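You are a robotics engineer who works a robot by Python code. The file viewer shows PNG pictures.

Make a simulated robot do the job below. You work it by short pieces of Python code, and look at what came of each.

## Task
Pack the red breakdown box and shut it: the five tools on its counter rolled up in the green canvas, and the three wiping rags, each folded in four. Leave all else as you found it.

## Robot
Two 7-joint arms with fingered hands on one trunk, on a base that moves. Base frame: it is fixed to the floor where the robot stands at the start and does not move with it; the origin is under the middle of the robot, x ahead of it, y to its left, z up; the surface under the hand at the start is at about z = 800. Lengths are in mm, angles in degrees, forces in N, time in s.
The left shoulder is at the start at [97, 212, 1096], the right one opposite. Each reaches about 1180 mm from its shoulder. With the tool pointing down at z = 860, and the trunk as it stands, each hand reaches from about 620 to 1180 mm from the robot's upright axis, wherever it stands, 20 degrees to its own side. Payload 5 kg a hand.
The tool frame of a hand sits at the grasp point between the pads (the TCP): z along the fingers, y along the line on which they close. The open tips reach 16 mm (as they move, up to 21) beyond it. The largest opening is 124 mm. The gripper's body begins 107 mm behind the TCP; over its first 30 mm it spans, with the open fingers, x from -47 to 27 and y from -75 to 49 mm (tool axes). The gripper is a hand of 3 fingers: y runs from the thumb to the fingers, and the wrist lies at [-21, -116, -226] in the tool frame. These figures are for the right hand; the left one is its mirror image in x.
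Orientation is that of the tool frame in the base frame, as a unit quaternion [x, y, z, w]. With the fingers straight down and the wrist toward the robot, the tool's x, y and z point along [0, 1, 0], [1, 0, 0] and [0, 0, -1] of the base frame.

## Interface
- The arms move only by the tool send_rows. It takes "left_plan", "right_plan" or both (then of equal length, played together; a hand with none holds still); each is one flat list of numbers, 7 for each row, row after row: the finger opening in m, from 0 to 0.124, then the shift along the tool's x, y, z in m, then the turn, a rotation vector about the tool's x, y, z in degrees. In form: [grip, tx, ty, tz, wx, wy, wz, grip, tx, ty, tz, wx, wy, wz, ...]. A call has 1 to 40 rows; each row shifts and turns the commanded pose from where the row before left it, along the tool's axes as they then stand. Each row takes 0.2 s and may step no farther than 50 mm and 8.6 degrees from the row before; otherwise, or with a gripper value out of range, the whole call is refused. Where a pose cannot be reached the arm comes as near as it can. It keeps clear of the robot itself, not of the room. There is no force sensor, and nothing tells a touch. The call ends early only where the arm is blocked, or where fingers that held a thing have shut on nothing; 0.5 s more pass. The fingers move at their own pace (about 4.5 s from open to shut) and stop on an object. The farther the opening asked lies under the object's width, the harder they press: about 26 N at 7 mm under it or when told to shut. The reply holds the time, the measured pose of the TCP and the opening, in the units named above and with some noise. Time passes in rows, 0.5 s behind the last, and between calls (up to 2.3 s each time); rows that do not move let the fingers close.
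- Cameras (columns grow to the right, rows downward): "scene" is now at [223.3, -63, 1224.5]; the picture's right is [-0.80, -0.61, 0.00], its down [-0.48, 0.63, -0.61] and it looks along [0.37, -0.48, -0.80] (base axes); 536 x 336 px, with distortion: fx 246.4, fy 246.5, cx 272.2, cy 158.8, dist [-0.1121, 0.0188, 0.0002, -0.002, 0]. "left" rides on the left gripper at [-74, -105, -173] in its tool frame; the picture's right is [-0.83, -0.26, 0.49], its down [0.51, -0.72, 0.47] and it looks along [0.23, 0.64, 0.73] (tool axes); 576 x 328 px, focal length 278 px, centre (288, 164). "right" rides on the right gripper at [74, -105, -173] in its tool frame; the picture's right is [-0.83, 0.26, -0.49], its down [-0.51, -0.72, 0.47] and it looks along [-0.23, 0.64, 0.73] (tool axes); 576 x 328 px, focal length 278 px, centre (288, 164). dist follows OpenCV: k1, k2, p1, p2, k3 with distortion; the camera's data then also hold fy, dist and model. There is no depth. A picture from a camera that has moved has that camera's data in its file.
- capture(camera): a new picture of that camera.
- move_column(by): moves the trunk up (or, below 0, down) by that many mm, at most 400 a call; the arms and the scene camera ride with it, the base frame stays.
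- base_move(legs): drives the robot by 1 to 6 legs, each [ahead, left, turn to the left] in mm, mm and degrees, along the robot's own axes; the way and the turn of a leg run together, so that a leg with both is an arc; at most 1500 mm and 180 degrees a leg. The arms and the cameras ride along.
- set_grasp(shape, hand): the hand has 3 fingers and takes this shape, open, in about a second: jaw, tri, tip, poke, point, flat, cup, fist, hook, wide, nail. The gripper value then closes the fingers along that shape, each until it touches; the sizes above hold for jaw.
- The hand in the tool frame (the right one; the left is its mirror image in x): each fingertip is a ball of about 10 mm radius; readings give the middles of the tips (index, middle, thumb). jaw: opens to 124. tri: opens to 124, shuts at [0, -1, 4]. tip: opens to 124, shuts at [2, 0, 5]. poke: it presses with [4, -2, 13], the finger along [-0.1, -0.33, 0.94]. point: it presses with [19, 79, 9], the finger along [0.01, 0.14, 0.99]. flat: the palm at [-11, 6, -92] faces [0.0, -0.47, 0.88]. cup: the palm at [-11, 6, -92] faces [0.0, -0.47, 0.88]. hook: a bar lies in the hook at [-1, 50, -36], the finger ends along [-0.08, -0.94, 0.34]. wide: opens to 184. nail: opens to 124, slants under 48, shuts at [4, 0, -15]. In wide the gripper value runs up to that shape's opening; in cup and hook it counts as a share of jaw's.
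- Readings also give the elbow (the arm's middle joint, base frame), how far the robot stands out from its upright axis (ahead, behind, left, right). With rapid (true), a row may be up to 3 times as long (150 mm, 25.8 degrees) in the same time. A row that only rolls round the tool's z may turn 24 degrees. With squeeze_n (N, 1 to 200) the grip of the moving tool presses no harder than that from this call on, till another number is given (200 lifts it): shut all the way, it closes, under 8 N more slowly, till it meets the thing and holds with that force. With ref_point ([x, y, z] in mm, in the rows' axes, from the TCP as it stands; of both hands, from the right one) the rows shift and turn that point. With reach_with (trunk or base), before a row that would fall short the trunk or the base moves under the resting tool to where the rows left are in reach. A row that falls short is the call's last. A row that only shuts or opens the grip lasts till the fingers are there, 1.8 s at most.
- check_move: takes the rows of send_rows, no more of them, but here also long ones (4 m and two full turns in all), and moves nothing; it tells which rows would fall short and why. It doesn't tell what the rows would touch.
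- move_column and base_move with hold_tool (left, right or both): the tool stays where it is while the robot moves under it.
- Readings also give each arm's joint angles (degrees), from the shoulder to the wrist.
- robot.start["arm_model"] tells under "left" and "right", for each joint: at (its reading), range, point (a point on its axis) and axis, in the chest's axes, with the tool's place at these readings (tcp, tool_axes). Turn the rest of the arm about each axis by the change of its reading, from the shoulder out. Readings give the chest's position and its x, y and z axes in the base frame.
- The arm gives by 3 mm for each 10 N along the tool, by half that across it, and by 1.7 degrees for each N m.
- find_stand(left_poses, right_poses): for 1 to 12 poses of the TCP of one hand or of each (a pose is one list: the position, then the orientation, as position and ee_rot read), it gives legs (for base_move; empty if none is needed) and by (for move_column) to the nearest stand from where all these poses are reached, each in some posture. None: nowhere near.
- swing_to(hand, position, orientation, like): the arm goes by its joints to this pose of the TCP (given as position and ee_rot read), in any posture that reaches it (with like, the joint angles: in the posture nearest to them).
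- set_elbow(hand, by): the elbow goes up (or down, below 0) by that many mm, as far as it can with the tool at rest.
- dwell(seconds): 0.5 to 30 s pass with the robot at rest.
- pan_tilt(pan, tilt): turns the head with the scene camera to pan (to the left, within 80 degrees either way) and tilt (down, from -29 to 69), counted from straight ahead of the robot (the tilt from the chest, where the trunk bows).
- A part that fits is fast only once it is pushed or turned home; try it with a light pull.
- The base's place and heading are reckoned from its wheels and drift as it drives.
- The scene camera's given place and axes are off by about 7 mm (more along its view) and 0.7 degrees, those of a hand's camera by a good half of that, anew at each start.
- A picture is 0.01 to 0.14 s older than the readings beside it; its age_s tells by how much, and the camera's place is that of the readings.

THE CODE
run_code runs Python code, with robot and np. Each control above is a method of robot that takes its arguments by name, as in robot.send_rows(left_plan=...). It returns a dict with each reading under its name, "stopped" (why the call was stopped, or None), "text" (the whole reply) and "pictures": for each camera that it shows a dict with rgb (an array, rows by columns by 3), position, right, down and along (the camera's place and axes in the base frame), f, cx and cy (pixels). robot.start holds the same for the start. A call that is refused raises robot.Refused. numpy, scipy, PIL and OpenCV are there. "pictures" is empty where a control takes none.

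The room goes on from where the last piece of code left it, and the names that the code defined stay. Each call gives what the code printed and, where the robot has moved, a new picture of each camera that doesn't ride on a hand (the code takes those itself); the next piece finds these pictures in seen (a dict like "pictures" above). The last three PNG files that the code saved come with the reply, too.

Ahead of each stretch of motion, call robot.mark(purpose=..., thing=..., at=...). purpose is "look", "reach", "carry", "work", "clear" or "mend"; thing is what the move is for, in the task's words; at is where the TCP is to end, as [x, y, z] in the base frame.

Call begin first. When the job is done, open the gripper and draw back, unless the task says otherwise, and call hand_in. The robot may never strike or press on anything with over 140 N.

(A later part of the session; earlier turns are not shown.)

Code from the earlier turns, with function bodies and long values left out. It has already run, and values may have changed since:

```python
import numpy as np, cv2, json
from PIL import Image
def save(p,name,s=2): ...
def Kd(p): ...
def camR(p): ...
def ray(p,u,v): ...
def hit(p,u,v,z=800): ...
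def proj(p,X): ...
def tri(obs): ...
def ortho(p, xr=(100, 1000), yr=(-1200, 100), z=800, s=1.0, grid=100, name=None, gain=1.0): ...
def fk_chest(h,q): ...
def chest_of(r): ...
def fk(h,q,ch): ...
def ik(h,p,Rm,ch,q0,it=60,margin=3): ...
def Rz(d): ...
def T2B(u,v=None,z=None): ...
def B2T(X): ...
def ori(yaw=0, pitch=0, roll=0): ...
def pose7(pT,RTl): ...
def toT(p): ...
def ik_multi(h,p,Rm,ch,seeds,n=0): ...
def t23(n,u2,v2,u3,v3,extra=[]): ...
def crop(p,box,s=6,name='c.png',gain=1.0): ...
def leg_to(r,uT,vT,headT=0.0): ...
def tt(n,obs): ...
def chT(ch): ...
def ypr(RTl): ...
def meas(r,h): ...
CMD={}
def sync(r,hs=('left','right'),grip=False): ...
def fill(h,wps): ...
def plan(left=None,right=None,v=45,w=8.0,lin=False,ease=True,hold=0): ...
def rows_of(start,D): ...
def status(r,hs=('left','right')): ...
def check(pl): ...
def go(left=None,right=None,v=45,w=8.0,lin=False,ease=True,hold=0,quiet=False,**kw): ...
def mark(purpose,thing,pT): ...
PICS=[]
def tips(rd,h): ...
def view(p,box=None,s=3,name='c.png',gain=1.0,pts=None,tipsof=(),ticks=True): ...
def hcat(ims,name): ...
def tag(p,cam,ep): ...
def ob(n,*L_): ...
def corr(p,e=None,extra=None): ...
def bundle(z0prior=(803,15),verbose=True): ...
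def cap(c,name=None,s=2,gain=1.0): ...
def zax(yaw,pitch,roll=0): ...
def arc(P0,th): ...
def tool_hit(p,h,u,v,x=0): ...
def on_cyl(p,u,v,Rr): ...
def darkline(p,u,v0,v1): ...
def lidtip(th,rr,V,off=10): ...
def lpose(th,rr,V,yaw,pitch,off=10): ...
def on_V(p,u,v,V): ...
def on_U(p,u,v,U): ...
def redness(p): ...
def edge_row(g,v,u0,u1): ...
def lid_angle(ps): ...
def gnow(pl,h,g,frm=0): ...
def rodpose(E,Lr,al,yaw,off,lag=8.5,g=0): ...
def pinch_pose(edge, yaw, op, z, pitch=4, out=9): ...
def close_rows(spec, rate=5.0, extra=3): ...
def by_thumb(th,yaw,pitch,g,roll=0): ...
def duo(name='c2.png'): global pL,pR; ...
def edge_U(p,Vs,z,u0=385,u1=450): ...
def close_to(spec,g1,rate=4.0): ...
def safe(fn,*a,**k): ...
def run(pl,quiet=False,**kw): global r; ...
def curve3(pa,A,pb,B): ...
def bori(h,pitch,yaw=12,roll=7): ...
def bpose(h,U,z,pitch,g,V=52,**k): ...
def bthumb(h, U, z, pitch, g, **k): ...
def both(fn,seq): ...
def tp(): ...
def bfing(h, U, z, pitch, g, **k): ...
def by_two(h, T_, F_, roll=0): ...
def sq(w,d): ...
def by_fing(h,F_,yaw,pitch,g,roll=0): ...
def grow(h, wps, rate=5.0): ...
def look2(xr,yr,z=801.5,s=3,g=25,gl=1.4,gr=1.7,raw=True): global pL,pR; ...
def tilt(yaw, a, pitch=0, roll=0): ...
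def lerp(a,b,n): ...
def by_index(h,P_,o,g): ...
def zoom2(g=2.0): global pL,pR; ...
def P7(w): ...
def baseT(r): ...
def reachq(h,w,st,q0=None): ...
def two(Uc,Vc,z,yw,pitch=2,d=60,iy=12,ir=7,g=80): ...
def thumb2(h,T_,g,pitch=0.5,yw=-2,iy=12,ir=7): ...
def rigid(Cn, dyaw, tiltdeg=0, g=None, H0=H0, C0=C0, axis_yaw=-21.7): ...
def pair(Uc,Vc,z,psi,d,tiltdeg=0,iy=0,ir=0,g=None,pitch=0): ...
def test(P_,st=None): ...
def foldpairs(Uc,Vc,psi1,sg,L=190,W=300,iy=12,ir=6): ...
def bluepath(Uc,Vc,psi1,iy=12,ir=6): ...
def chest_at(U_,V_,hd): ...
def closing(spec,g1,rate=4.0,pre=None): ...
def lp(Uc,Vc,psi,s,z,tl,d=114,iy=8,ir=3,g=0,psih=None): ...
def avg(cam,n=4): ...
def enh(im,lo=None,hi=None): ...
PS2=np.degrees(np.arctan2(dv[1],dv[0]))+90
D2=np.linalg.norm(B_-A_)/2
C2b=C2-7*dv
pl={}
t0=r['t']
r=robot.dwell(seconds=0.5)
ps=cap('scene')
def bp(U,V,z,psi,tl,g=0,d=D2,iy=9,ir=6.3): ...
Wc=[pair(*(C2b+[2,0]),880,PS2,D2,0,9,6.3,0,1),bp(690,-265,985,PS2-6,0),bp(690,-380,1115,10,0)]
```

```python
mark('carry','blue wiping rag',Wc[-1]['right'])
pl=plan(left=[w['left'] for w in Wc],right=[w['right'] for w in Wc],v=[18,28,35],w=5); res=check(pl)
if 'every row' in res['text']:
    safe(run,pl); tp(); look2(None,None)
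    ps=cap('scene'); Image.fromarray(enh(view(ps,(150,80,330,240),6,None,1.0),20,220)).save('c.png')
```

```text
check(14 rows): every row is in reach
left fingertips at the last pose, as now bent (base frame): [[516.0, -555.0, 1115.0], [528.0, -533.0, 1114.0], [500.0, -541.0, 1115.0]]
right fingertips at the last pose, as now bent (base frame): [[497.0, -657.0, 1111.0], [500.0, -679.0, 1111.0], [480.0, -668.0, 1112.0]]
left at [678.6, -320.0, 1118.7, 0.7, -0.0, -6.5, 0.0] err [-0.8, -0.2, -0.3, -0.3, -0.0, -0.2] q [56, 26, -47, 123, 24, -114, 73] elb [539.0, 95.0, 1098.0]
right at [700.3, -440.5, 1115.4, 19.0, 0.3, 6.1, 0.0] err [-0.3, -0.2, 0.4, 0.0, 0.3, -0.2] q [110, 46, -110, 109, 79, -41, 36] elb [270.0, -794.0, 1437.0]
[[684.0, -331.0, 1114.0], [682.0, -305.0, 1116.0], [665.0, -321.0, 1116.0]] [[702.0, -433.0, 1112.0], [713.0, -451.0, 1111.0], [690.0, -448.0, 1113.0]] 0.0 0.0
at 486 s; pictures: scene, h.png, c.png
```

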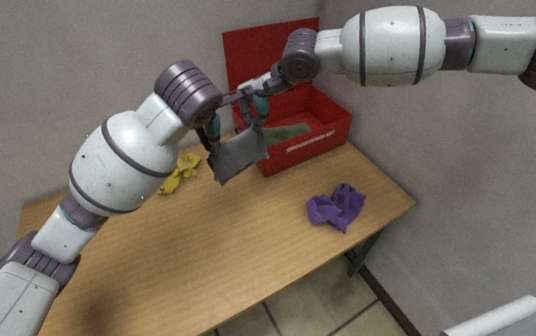

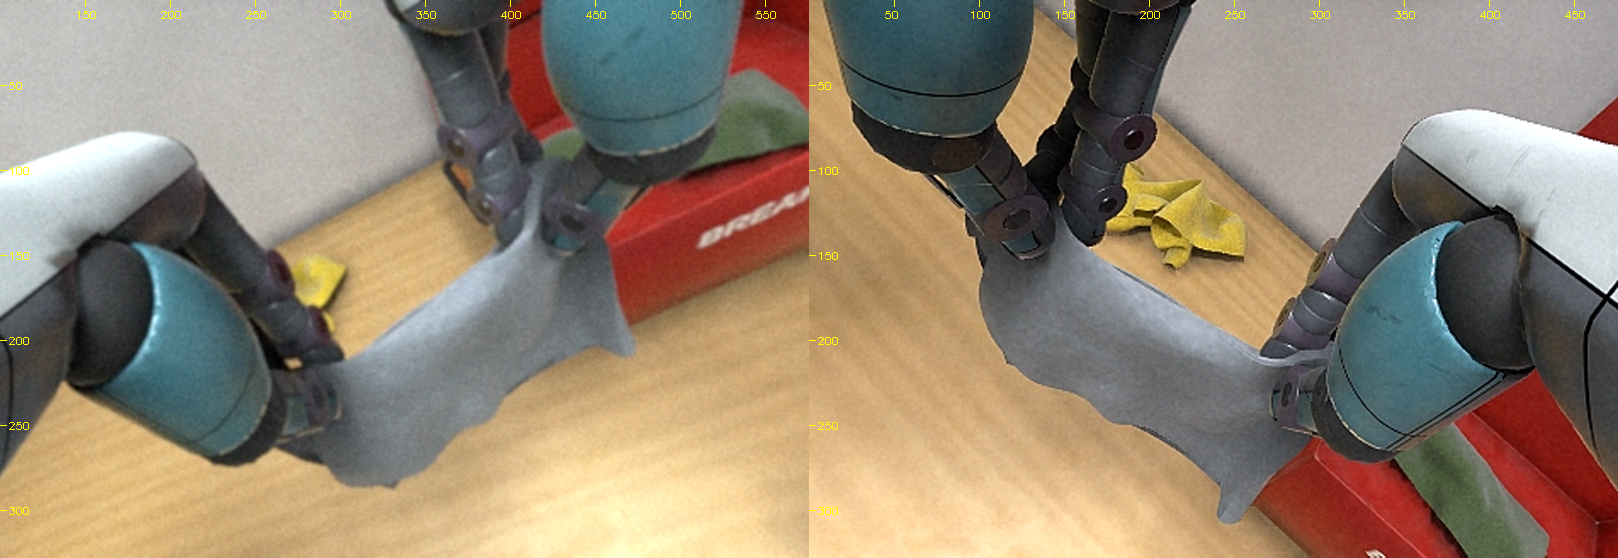

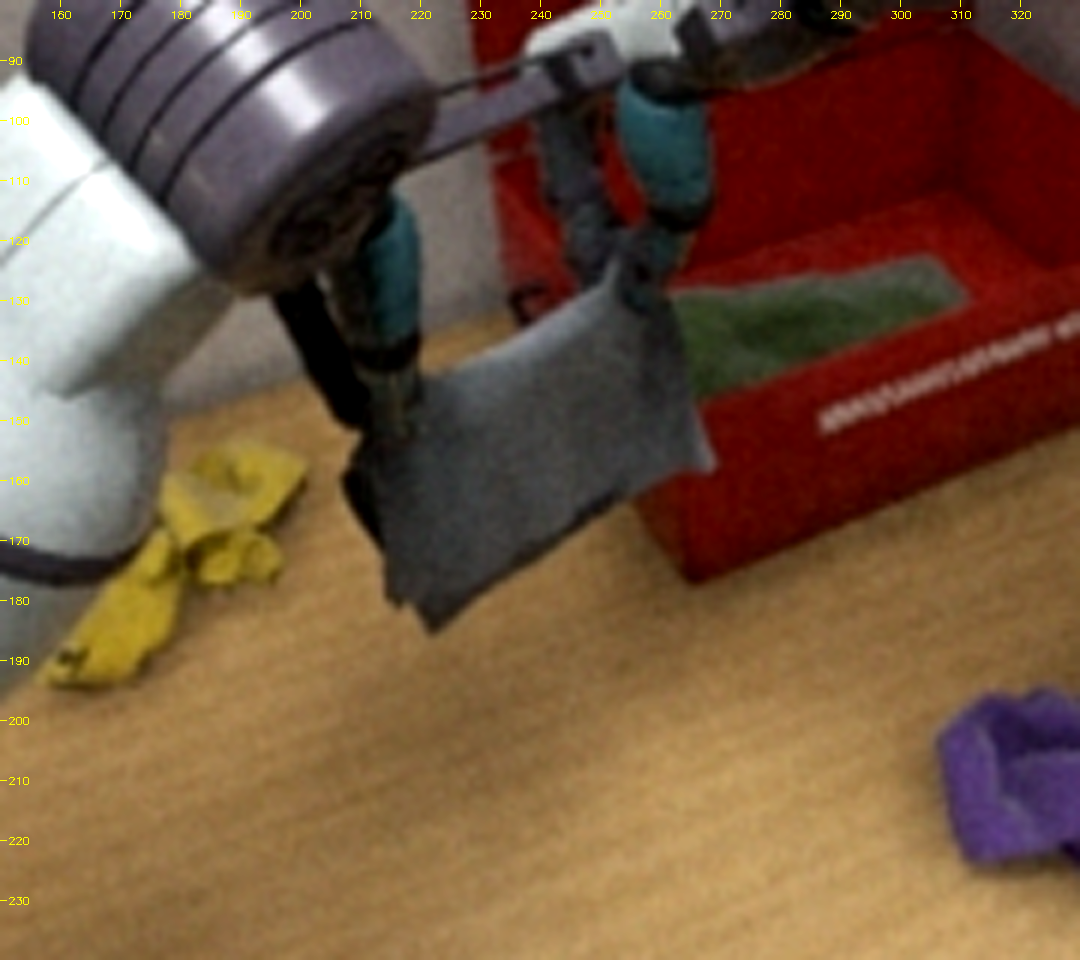

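```python
lg=leg_to(r,195,-193,-19); print(lg)
mark('carry','blue wiping rag',[800,-475,1115])
r=robot.base_move(legs=[lg]); print(r['stopped'],baseT(r)); 
CMD0={h:CMD[h].copy() for h in CMD}; sync(r); status(r)
ps=cap('scene'); ortho(ps,(330,1120),(-980,150),z=801,s=1.1,grid=50,name='o.png',gain=1.2)
```

```text
[107.63493279022389, 22.62270200957824, -1.8999999999999986]
None [ 190.88115809 -193.37112888  -18.5       ]
left at [781.6, -349.7, 1119.1, -1.2, -0.0, -6.6, 0.0] err [0.0, 0.0, 0.0, 0.0, 0.0, 0.0] q [56, 26, -47, 123, 24, -114, 73] elb [656.0, 70.0, 1098.0]
right at [798.6, -471.1, 1116.4, 17.2, 0.1, 6.2, 0.0] err [0.0, 0.0, 0.0, 0.0, 0.0, 0.0] q [110, 46, -110, 109, 79, -41, 35] elb [359.0, -811.0, 1438.0]
at 489 s; pictures: scene, o.png
```

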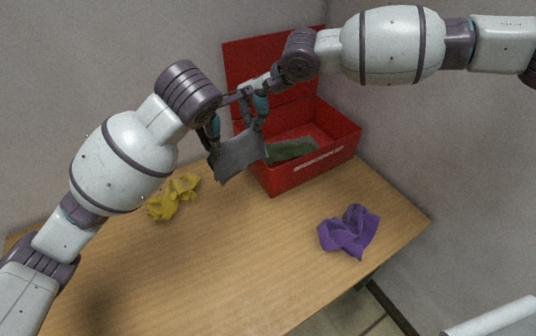

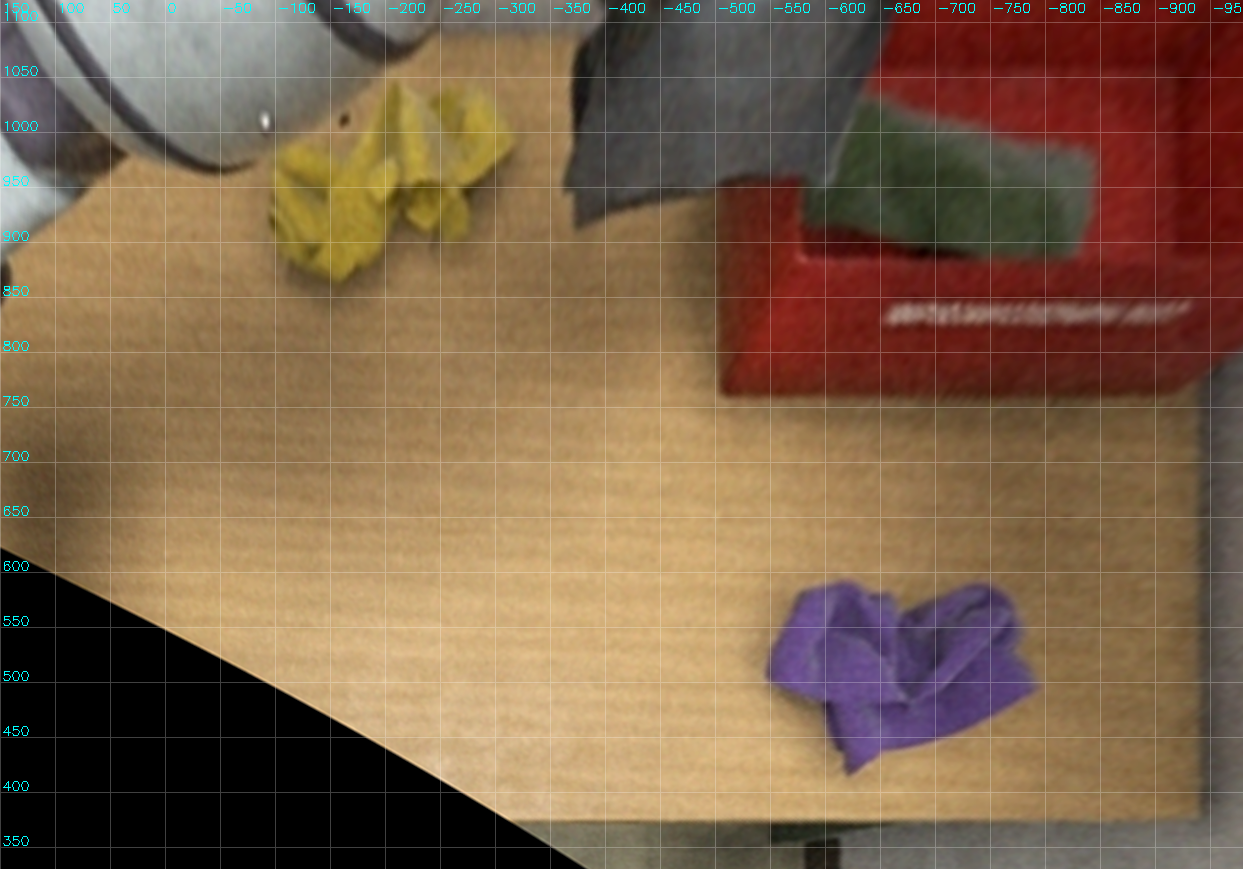

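```python
Wb=[bp(808,-560,1116,0,-4),bp(812,-638,1085,-3,-8),bp(808,-640,958,-3,-11)]
Wl_=[bp(840,-641,920,-3,-15),bp(880,-643,884,-3,-19),bp(918,-645,856,-3,-22)]
for w in Wb+Wl_: print(np.round(w['left'][:6]),np.round(w['right'][:6]),test(w))
res=check(plan(left=[w['left'] for w in Wb+Wl_],right=[w['right'] for w in Wb+Wl_],v=30,w=5))
if 'every row' in res['text']:
    mark('carry','blue wiping rag',Wl_[-1]['right'])
    safe(go,left=[w['left'] for w in Wb],right=[w['right'] for w in Wb],v=[30,24,26],w=5); tp(); look2(None,None)
    ps=cap('scene'); view(ps,(220,60,380,210),6,'c.png',1.3)
```

```text
[ 808. -499. 1120.   -9.   -4.   -7.] [ 808. -621. 1116.    9.   -4.    7.]   l J4 103 J6 -92 J7 88 e0,0 elbV 2  r J4 99 J6 -54 J7 20 e0,0 elbV -841
[ 815. -577. 1089.  -11.   -8.   -7.] [ 809. -699. 1085.    5.   -8.    7.]   l J4 89 J6 -86 J7 83 e0,0 elbV -70  r J4 90 J6 -55 J7 12 e0,0 elbV -843
[ 811. -579.  962.  -11.  -11.   -8.] [ 805. -701.  958.    5.  -11.    8.]   l J4 84 J6 -79 J7 82 e0,0 elbV -71  r J4 84 J6 -48 J7 10 e0,0 elbV -831
[ 843. -580.  924.  -10.  -15.   -8.] [ 837. -702.  920.    4.  -15.    8.]   l J4 75 J6 -74 J7 76 e0,0 elbV -83  r J4 73 J6 -50 J7 5 e0,0 elbV -804
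[ 883. -582.  888.   -9.  -19.   -9.] [ 877. -704.  884.    3.  -19.    9.]   l J4 62 J6 -68 J7 68 e0,0 elbV -108  r J4 58 J6 -54 J7 -3 e0,0 elbV -759
[ 921. -584.  860.   -9.  -22.   -9.] [ 915. -706.  856.    3.  -22.    9.]   l J4 47 J6 -64 J7 58 e0,0 elbV -148  r J4 38 J6 -59 J7 -13 e0,0 elbV -694
check(19 rows): every row is in reach
left fingertips at the last pose, as now bent (base frame): [[644.0, -890.0, 855.0], [657.0, -868.0, 855.0], [635.0, -873.0, 863.0]]
right fingertips at the last pose, as now bent (base frame): [[601.0, -983.0, 851.0], [599.0, -1005.0, 848.0], [584.0, -990.0, 857.0]]
left at [811.7, -579.5, 961.8, -10.8, -10.8, -7.7, 0.0] err [0.5, -0.7, -0.2, -0.2, 0.1, 0.2] q [64, 8, -64, 84, 31, -87, 71] elb [664.0, -87.0, 1122.0]
right at [805.6, -700.2, 957.0, 4.6, -11.0, 8.0, 0.0] err [0.8, 0.9, -1.0, -0.0, 0.0, 0.1] q [98, 50, -113, 84, 97, -40, 9] elb [334.0, -827.0, 1363.0]
[[813.0, -591.0, 956.0], [818.0, -566.0, 958.0], [798.0, -578.0, 961.0]] [[808.0, -693.0, 953.0], [814.0, -714.0, 950.0], [794.0, -705.0, 956.0]] 0.0 0.0
at 493 s; pictures: scene, h.png, c.png
```

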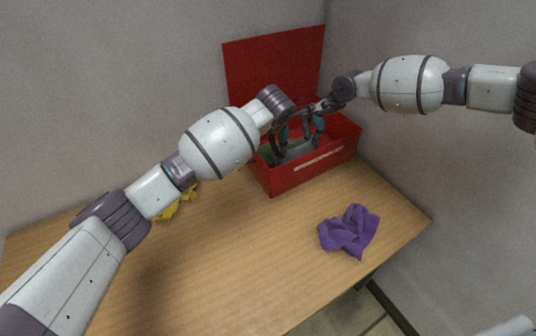

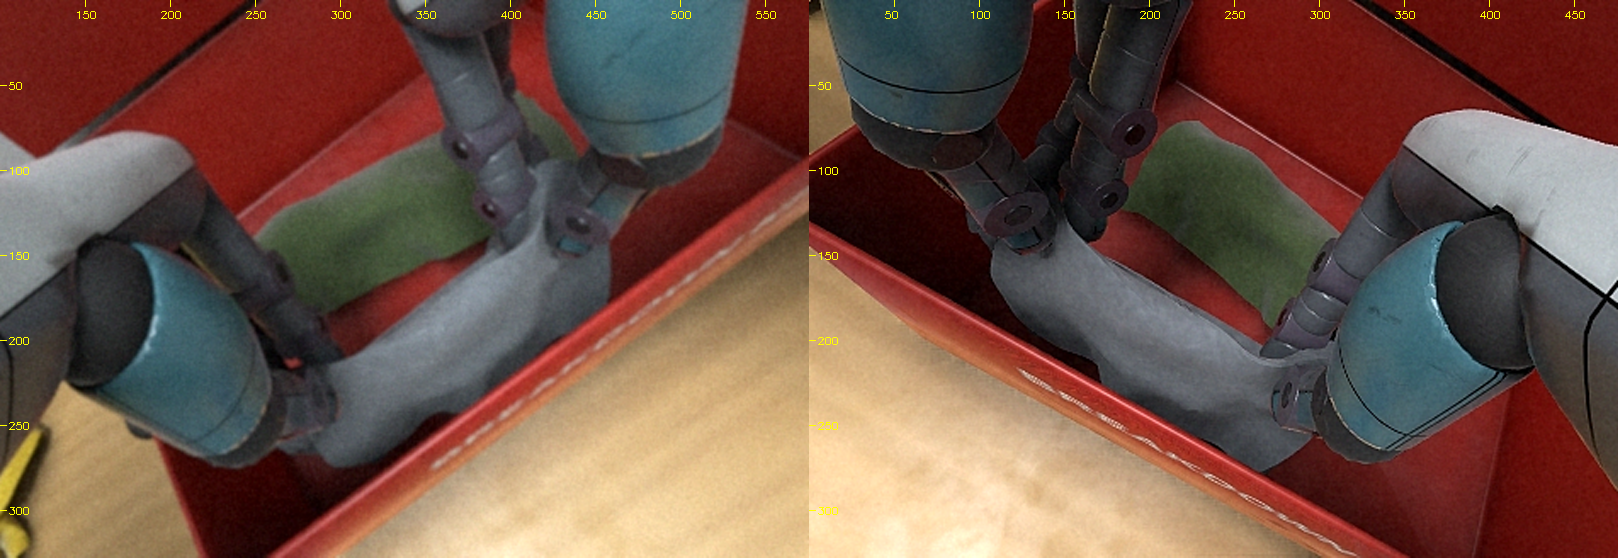

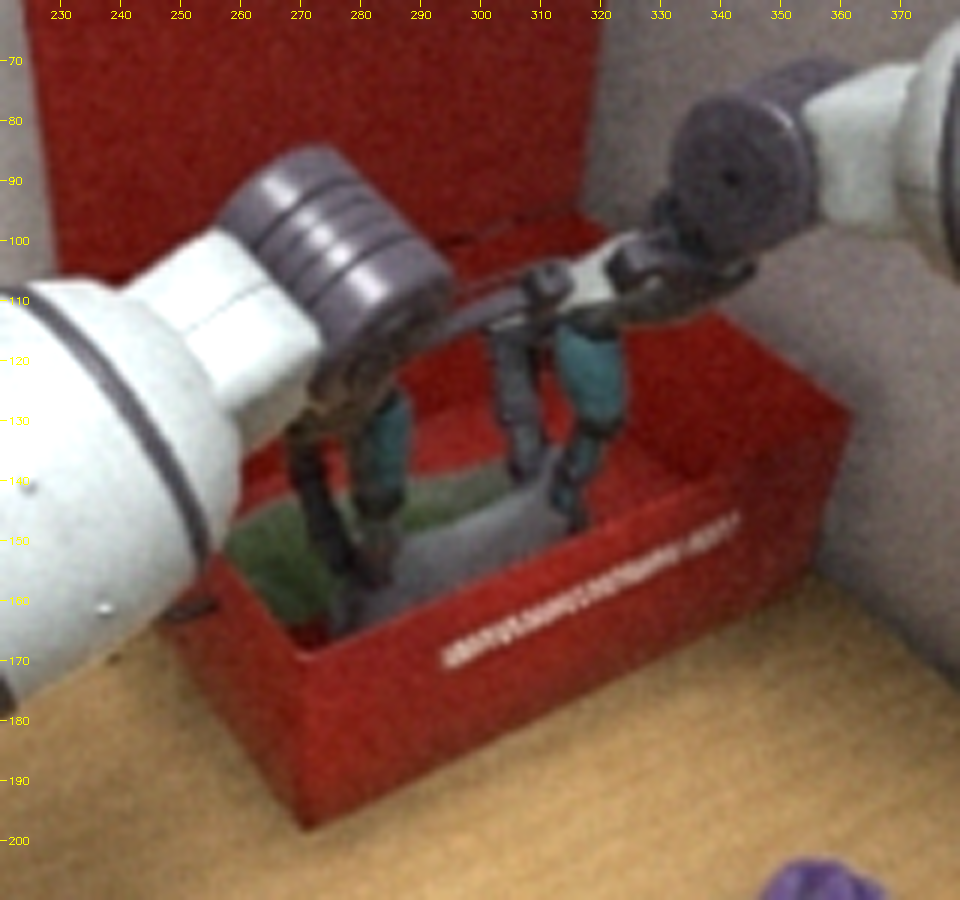

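```python
Wl_=[bp(816,-641,934,-3,-13),bp(850,-642,908,-3,-16),bp(888,-643,878,-3,-19),bp(918,-645,854,-3,-22)]
safe(go,left=[w['left'] for w in Wl_],right=[w['right'] for w in Wl_],v=[16,18,18,15],w=5); tp(); look2(None,None)
ps=cap('scene'); view(ps,(220,60,380,210),6,'c.png',1.3)
```

```text
left at [919.0, -585.3, 858.3, -9.2, -22.1, -9.4, 0.0] err [-2.2, -1.4, 0.3, -0.2, -0.1, -0.2] q [67, -1, -60, 46, 42, -71, 52] elb [654.0, -160.0, 1145.0]
right at [915.5, -703.9, 858.1, 2.6, -21.9, 9.3, 0.0] err [0.7, 2.2, 4.1, -0.4, 0.1, 0.1] q [85, 25, -106, 38, 113, -55, -14] elb [491.0, -692.0, 1264.0]
[[920.0, -597.0, 852.0], [924.0, -572.0, 853.0], [906.0, -583.0, 860.0]] [[917.0, -696.0, 853.0], [921.0, -717.0, 852.0], [902.0, -709.0, 859.0]] 0.0 0.0
at 497 s; pictures: scene, h.png, c.png
```

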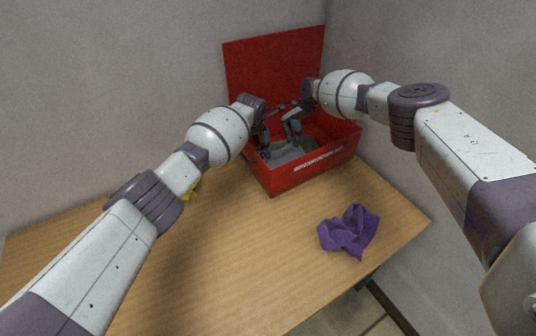

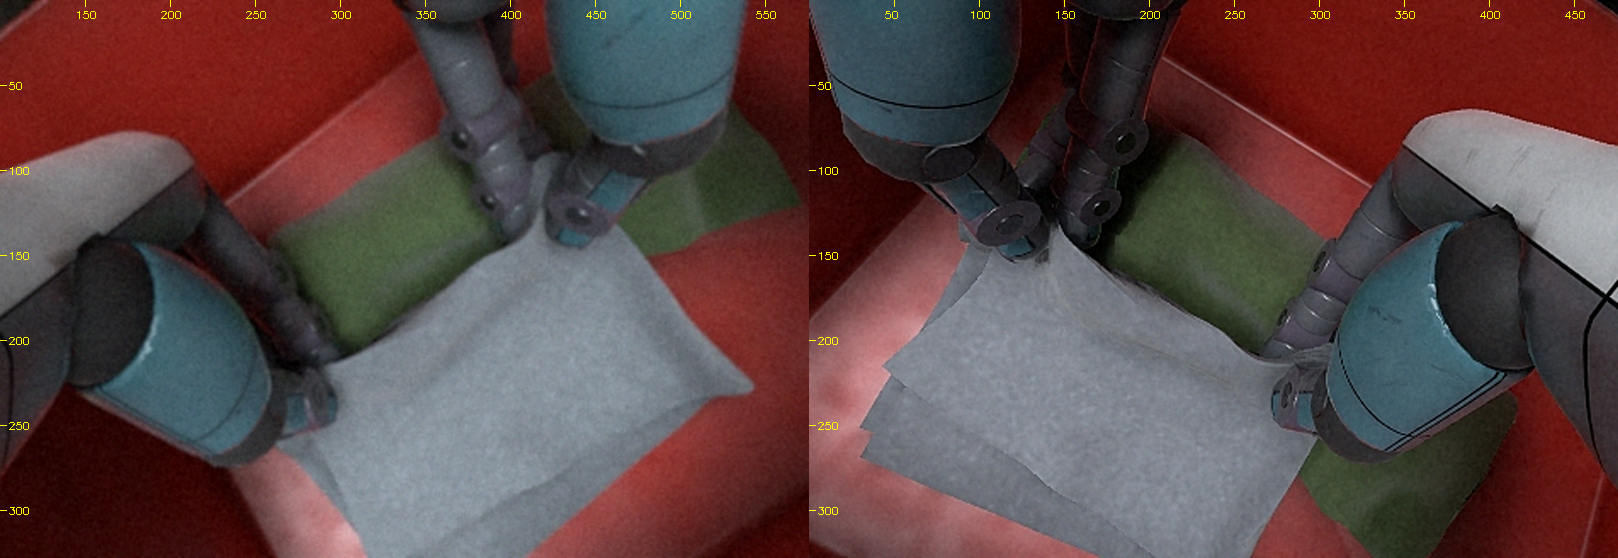

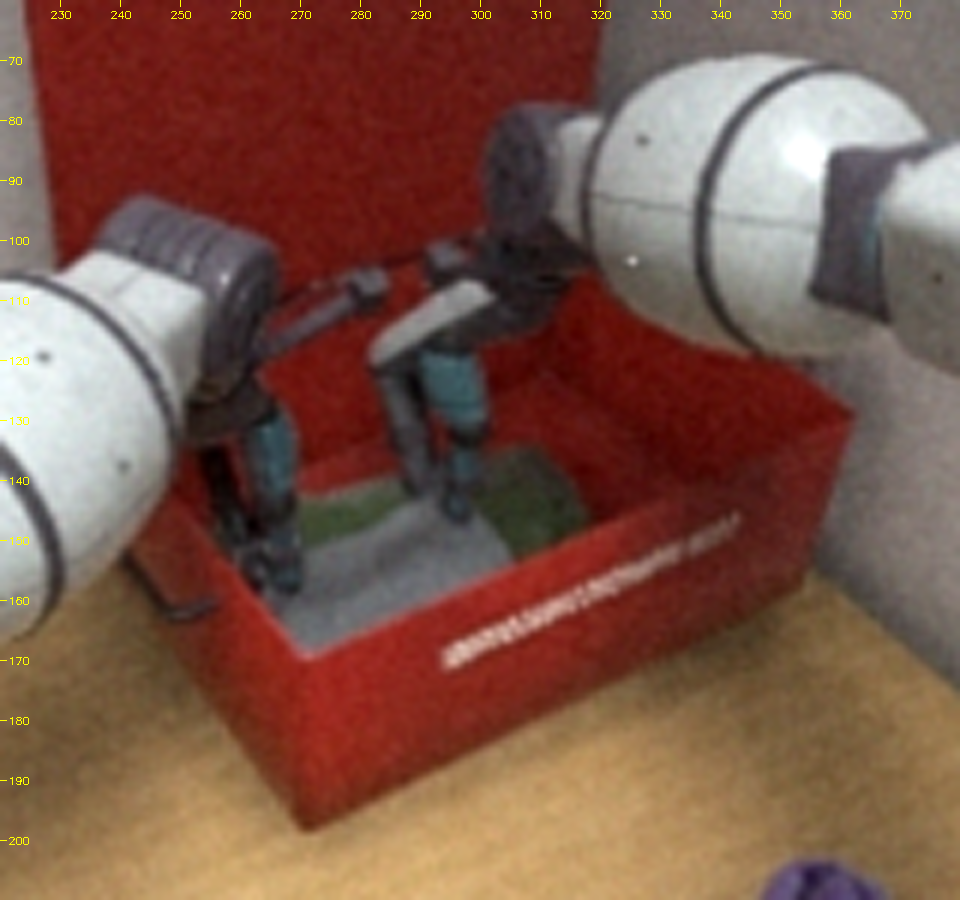

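```python
mark('clear','blue wiping rag',bp(940,-645,925,-3,-4)['right'])
Wo=[bp(919,-645,862,-3,-22,8),bp(924,-645,869,-3,-20,22),bp(941,-645,886,-3,-12,33),bp(940,-645,925,-3,-4,44)]
safe(run,{h:np.array([*lerp(CMD[h],Wo[0][h],2),*lerp(Wo[0][h],Wo[1][h],3),*lerp(Wo[1][h],Wo[2][h],3),*lerp(Wo[2][h],Wo[3][h],3)]) for h in ('left','right')}); tp()
look2((760,1040),((-700,-490),(-800,-520)),z=812,s=2.2,g=25,gl=1.8,gr=2.2)
ps=cap('scene'); view(ps,(220,60,380,210),6,'c.png',1.3)
```

```text
left at [942.8, -583.4, 928.0, -11.3, -4.1, -6.9, 40.9] err [-0.4, 0.5, -1.0, 0.2, -0.1, -0.0] q [68, 6, -65, 65, 28, -72, 64] elb [674.0, -112.0, 1147.0]
right at [937.5, -704.7, 924.7, 5.6, -4.1, 7.0, 41.9] err [0.7, 1.4, -0.3, 0.0, -0.1, 0.1] q [90, 37, -106, 60, 105, -36, -5] elb [429.0, -764.0, 1309.0]
[[971.0, -599.0, 922.0], [976.0, -575.0, 919.0], [911.0, -577.0, 926.0]] [[969.0, -692.0, 919.0], [969.0, -717.0, 915.0], [904.0, -709.0, 923.0]] 40.9 41.9
at 500 s; pictures: scene, h.png, o.png, c.png
```

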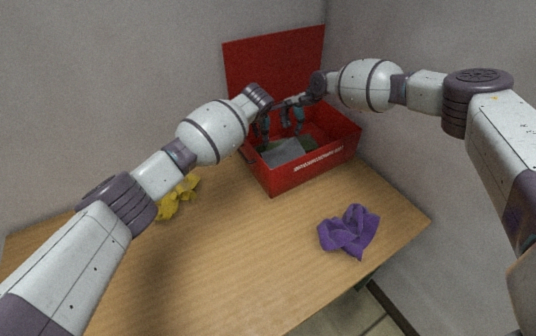

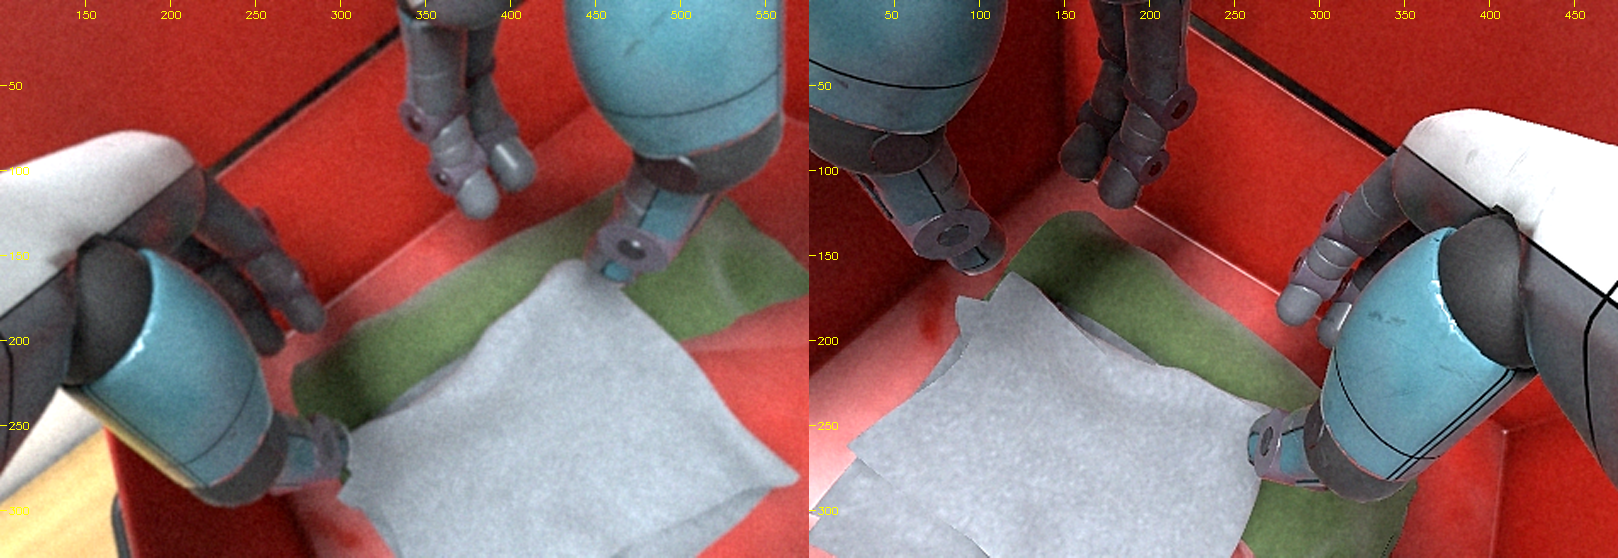

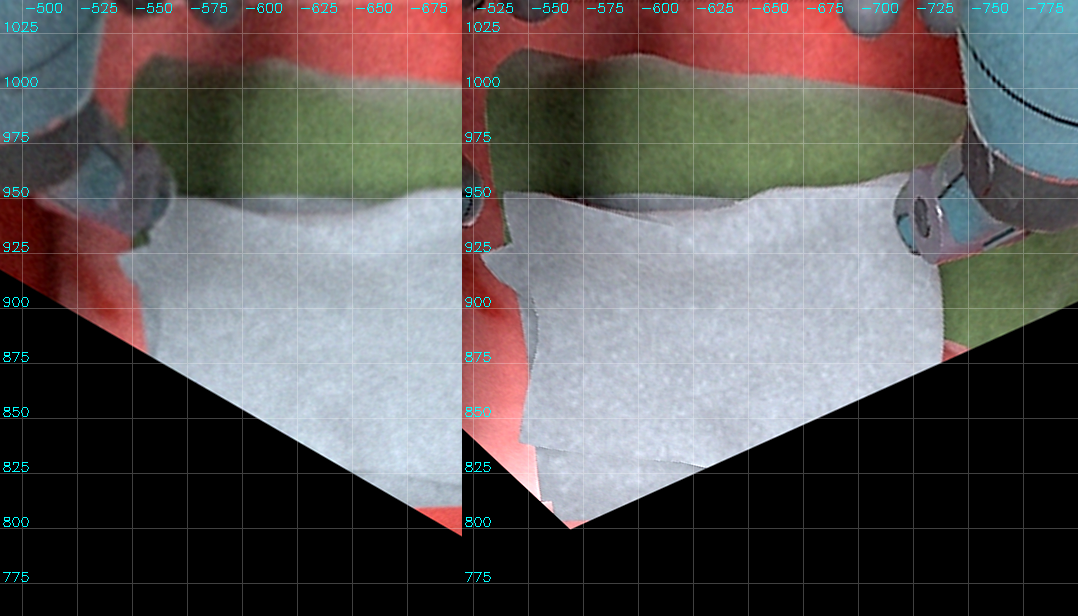

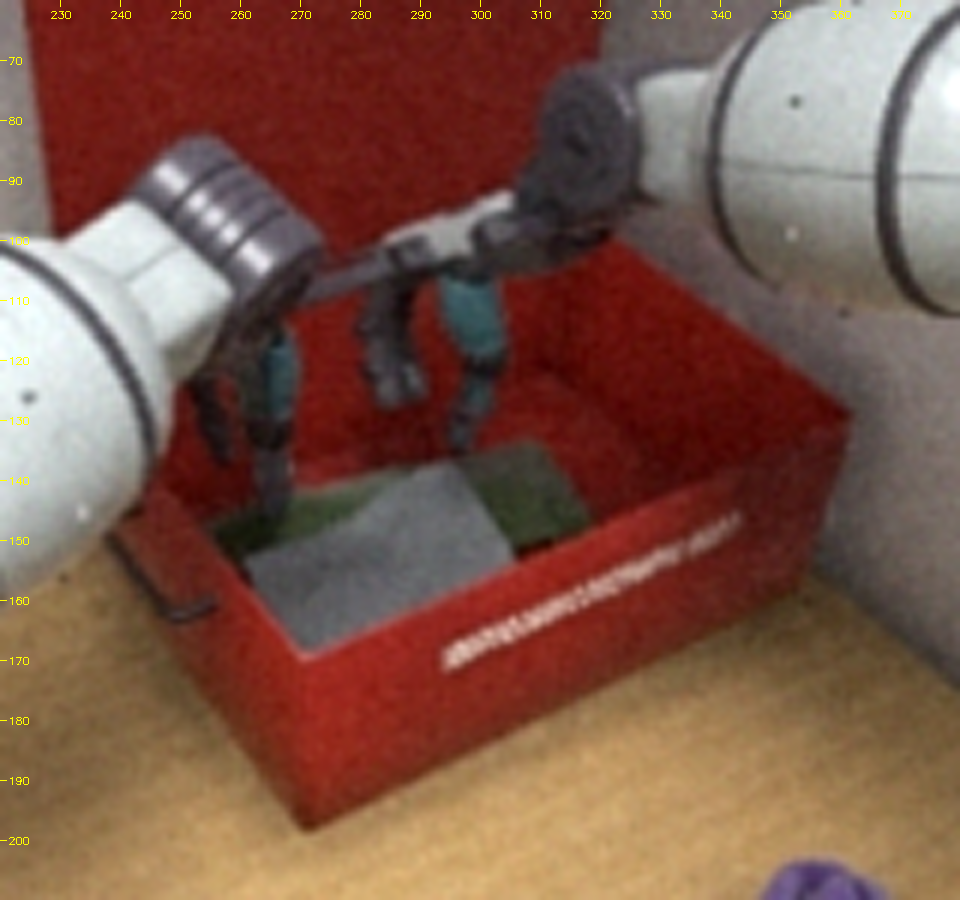

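```python
def maskcol(p,col):
    hsv=cv2.cvtColor(np.asarray(p['rgb']).astype(np.uint8),cv2.COLOR_RGB2HSV); H,S,V=[hsv[...,i].astype(int) for i in range(3)]
    if col=='y': return (H>=22)&(H<=35)&(S>135)&(V>50)
    return (H>=122)&(H<=145)&(S>85)&(V>35)
def best(col,ctr,n=6,last=None):
    out=[]
    for p in (PICS if last is None else PICS[-last:]):
        if p['cam']=='scene': continue
        q=corr(p); uv=proj(q,ctr)[0]
        if not(0<uv[0]<576 and 0<uv[1]<328): continue
        m=maskcol(p,col); out.append((int(m.sum()),p['id'],p['cam'],np.round(p['position']).tolist()))
    return sorted(out,reverse=True)[:n]
for x in best('y',[955,-205,815],14): print(x)
print()
for x in best('p',[510,-670,815],14): print(x)
```

```text
(20920, 20, 'left', [798.0, -64.0, 1060.0])
(19965, 23, 'left', [846.0, -60.0, 990.0])
(17969, 25, 'left', [842.0, -59.0, 1025.0])
(15935, 17, 'left', [850.0, -56.0, 1050.0])
(15651, 43, 'left', [727.0, -183.0, 1009.0])
(15511, 41, 'left', [727.0, -183.0, 1016.0])
(15497, 42, 'left', [727.0, -183.0, 991.0])
(15038, 38, 'left', [726.0, -119.0, 1004.0])
(14849, 27, 'left', [722.0, -111.0, 1055.0])
(13840, 33, 'left', [720.0, -117.0, 1024.0])
(13301, 30, 'left', [720.0, -118.0, 991.0])
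(7365, 273, 'left', [767.0, -270.0, 1049.0])
(7249, 274, 'left', [767.0, -270.0, 1049.0])
(7240, 264, 'left', [767.0, -270.0, 1048.0])

(3567, 281, 'right', [636.0, -307.0, 1074.0])
(1118, 45, 'left', [465.0, 227.0, 1115.0])
(0, 278, 'right', [551.0, -170.0, 1200.0])
(0, 262, 'right', [526.0, -145.0, 1163.0])
(0, 37, 'right', [961.0, -280.0, 1021.0])
(0, 35, 'right', [960.0, -281.0, 986.0])
(0, 32, 'right', [938.0, -243.0, 1034.0])
at 500 s; pictures: none, as the robot has not moved
```

```python
def cut(p,ctr,half=130,size=520,gain=1.3):
    q=corr(p) if 'raw' not in p else p
    uv=proj(q,ctr)[0]; d=(np.array(ctr)-q['position'])@q['along']; hw=half*q['f']/d
    box=(uv[0]-hw,uv[1]-hw*0.8,uv[0]+hw,uv[1]+hw*0.8)
    im=view(q,box,size/(2*hw),None,gain); out=np.zeros((int(size*0.8)+4,size+4,3),np.uint8); im=im[:out.shape[0],:out.shape[1]]; out[:im.shape[0],:im.shape[1]]=im
    cv2.putText(out,str(p['id'])+p['cam'][0],(5,out.shape[0]-8),0,0.6,(0,255,255),2); return out
def sheet(ids,ctr,name='c.png',cols=3,**k):
    ims=[cut(PICS[i],ctr,**k) for i in ids]
    while len(ims)%cols: ims.append(np.zeros_like(ims[0]))
    Image.fromarray(np.vstack([np.hstack(ims[i:i+cols]) for i in range(0,len(ims),cols)])).save(name)
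ys=[]
for p in PICS:
    if p['cam']=='scene': continue
    q=corr(p); uv=proj(q,[955,-205,815])[0]
    if 20<uv[0]<556 and 10<uv[1]<318:
        m=maskcol(p,'y'); u,v=int(uv[0]),int(uv[1])
        if m[max(0,v-15):v+15,u-15:u+15].mean()>0.4: ys.append((p['id'],p['cam'][0],np.round(p['position']).astype(int).tolist(),int(m.sum())))
print(ys)
```

```text
[(20, 'l', [798, -64, 1060], 20920), (25, 'l', [842, -59, 1025], 17969), (27, 'l', [722, -111, 1055], 14849), (30, 'l', [720, -118, 991], 13301), (33, 'l', [720, -117, 1024], 13840), (38, 'l', [726, -119, 1004], 15038), (41, 'l', [727, -183, 1016], 15511), (42, 'l', [727, -183, 991], 15497), (43, 'l', [727, -183, 1009], 15651), (45, 'l', [465, 227, 1115], 1189), (46, 'r', [485, -277, 1123], 3183), (97, 'l', [417, 115, 1062], 1570), (101, 'r', [555, -8, 1051], 2685), (104, 'r', [494, -38, 1020], 2435), (108, 'l', [464, 111, 959], 1647), (110, 'l', [470, 127, 1009], 1960), (122, 'r', [483, -23, 1030], 3000), (132, 'r', [483, -14, 1032], 2887), (134, 'l', [373, 120, 966], 1157), (136, 'l', [324, 129, 958], 908), (141, 'l', [548, 35, 965], 2879), (174, 'r', [547, 10, 1001], 3174), (176, 'r', [522, -18, 1043], 2509), (196, 'l', [723, 240, 1076], 2742), (244, 'l', [485, -279, 1020], 2271), (246, 'l', [484, -283, 993], 2383), (250, 'l', [484, -283, 993], 2444), (253, 'l', [484, -284, 994], 2406), (256, 'l', [484, -284, 993], 2386), (259, 'l', [486, -284, 1021], 2367), (264, 'l', [767, -270, 1048], 7240), (273, 'l', [767, -270, 1049], 7365), (274, 'l', [767, -270, 1049], 7249), (285, 'l', [581, -306, 1029], 3251), (296, 'r', [583, -424, 1295], 2166)]
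at 500 s; pictures: none, as the robot has not moved
```

```python
sheet([20,25,43,27,264,296],[955,-205,815],'c.png',half=150)
sheet([262,263,279,280,285,286],[955,-205,815],'h.png',half=150)
```

```text
at 500 s; pictures: c.png, h.png
```

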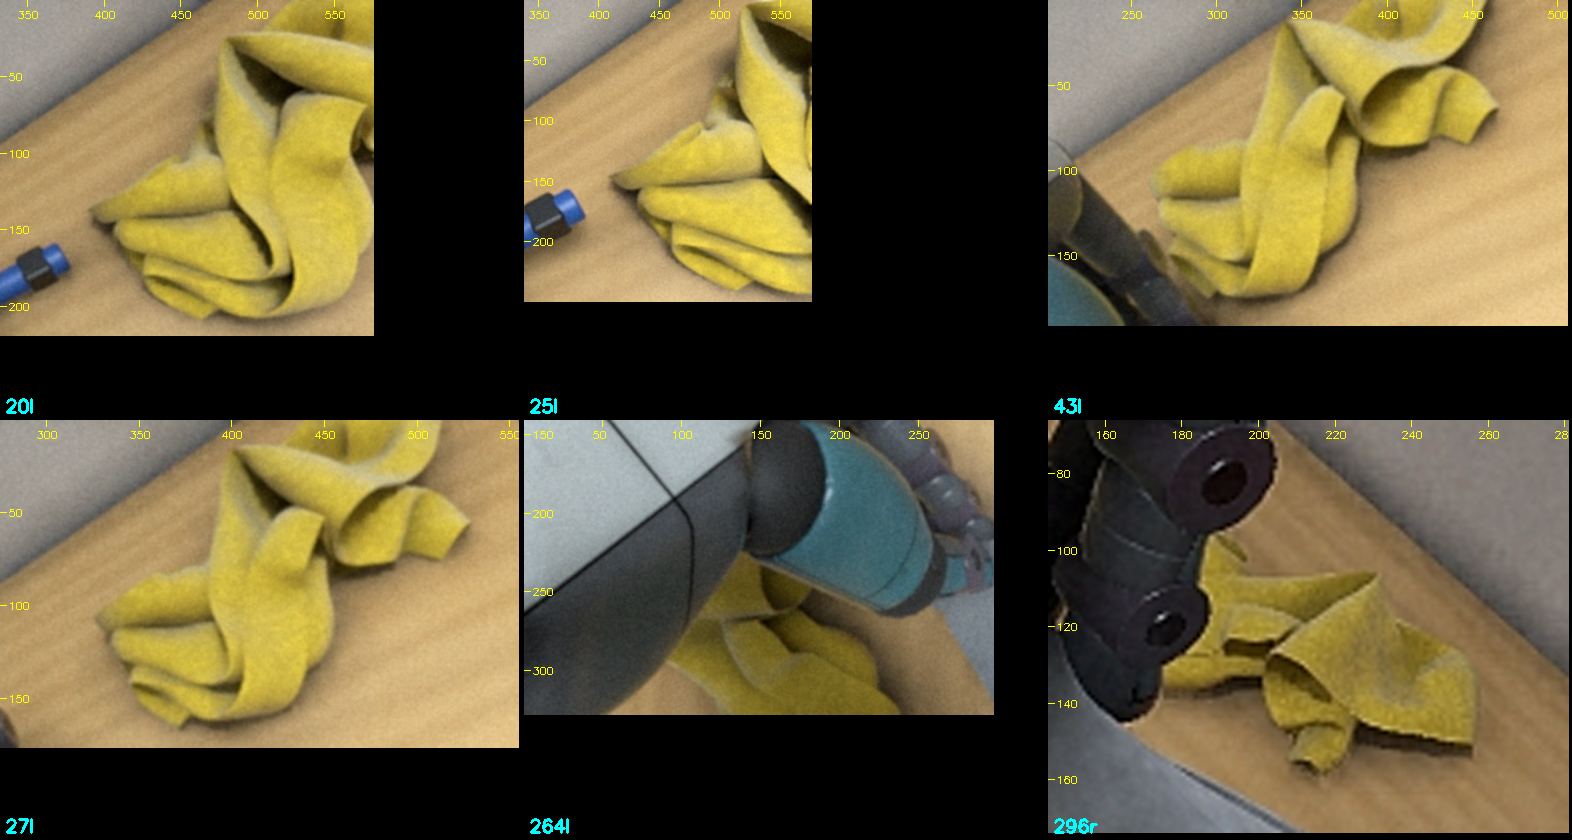

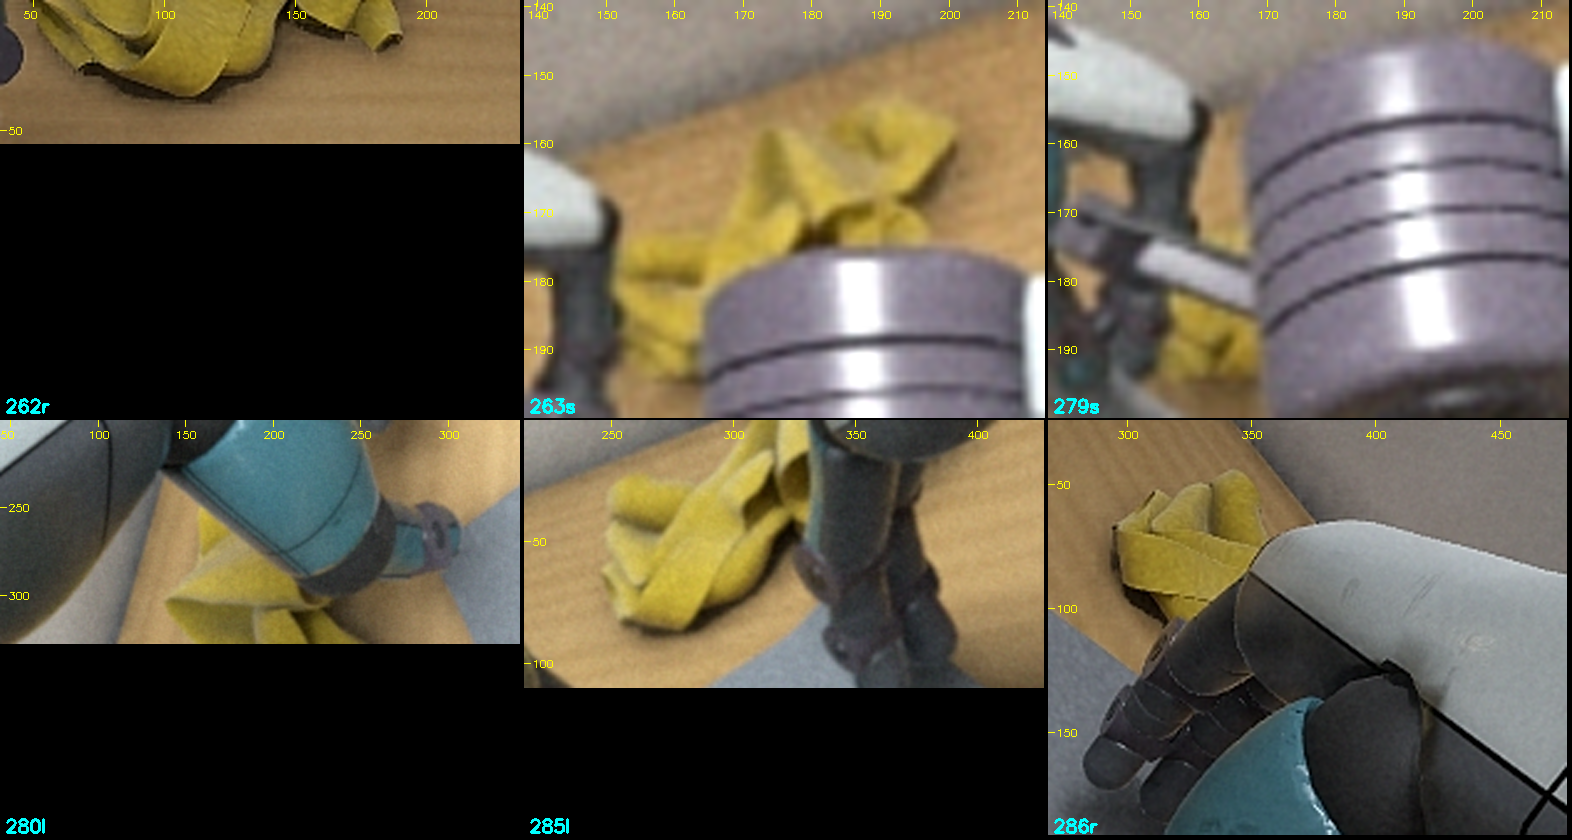

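```python
Wl=[[925,-565,1035,-13,-2,-6,46],[885,-380,1035,-17,0,-3,50],[850,-130,935,-22,2,0,55]]
Wr=[[920,-690,1030,7,-2,6,46],[895,-560,1035,13,0,3,50],[868,-385,945,22,2,0,55]]
pl=plan(left=Wl,right=Wr,v=45); res=check(pl)
print(np.round(pl['right'][:,:3]).tolist())
```

```text
check(14 rows): every row is in reach
left fingertips at the last pose, as now bent (base frame): [[762.0, -458.0, 932.0], [780.0, -440.0, 932.0], [723.0, -407.0, 930.0]]
right fingertips at the last pose, as now bent (base frame): [[702.0, -664.0, 942.0], [701.0, -689.0, 942.0], [637.0, -675.0, 940.0]]
[[934.0, -706.0, 949.0], [929.0, -702.0, 991.0], [920.0, -690.0, 1030.0], [911.0, -659.0, 1033.0], [906.0, -629.0, 1034.0], [901.0, -599.0, 1035.0], [897.0, -569.0, 1035.0], [891.0, -539.0, 1033.0], [886.0, -509.0, 1025.0], [882.0, -480.0, 1012.0], [878.0, -453.0, 996.0], [874.0, -426.0, 977.0], [870.0, -399.0, 957.0], [868.0, -385.0, 945.0]]
at 500 s; pictures: scene
```

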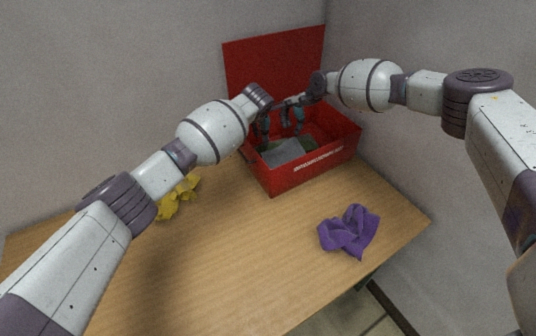

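```python
mark('reach','yellow wiping rag',Wr[-1])
safe(run,pl); tp()
pL=cap('left');pR=cap('right'); ps=cap('scene')
Y=[955,-205,815]
Image.fromarray(cut(pL,Y,half=150,size=1100,gain=1.25)).save('h.png'); Image.fromarray(cut(pR,Y,half=150,size=1100,gain=1.5)).save('c.png'); print(pL['id'],pR['id'],ps['id'])
```

```text
left at [850.6, -129.9, 935.1, -22.0, 1.9, 0.1, 52.8] err [0.6, 0.1, 0.1, -0.0, -0.1, 0.1] q [48, 62, -60, 119, 32, -63, 57] elb [565.0, 340.0, 1195.0]
right at [868.9, -383.4, 945.4, 21.9, 2.0, 0.1, 53.5] err [0.9, 1.6, 0.4, -0.1, 0.0, 0.1] q [97, 30, -114, 97, 55, -34, 48] elb [474.0, -730.0, 1352.0]
[[881.0, -152.0, 932.0], [891.0, -129.0, 931.0], [816.0, -116.0, 930.0]] [[900.0, -362.0, 942.0], [910.0, -385.0, 942.0], [834.0, -397.0, 939.0]] 52.8 53.5
308 309 310
at 504 s; pictures: scene, h.png, c.png
```

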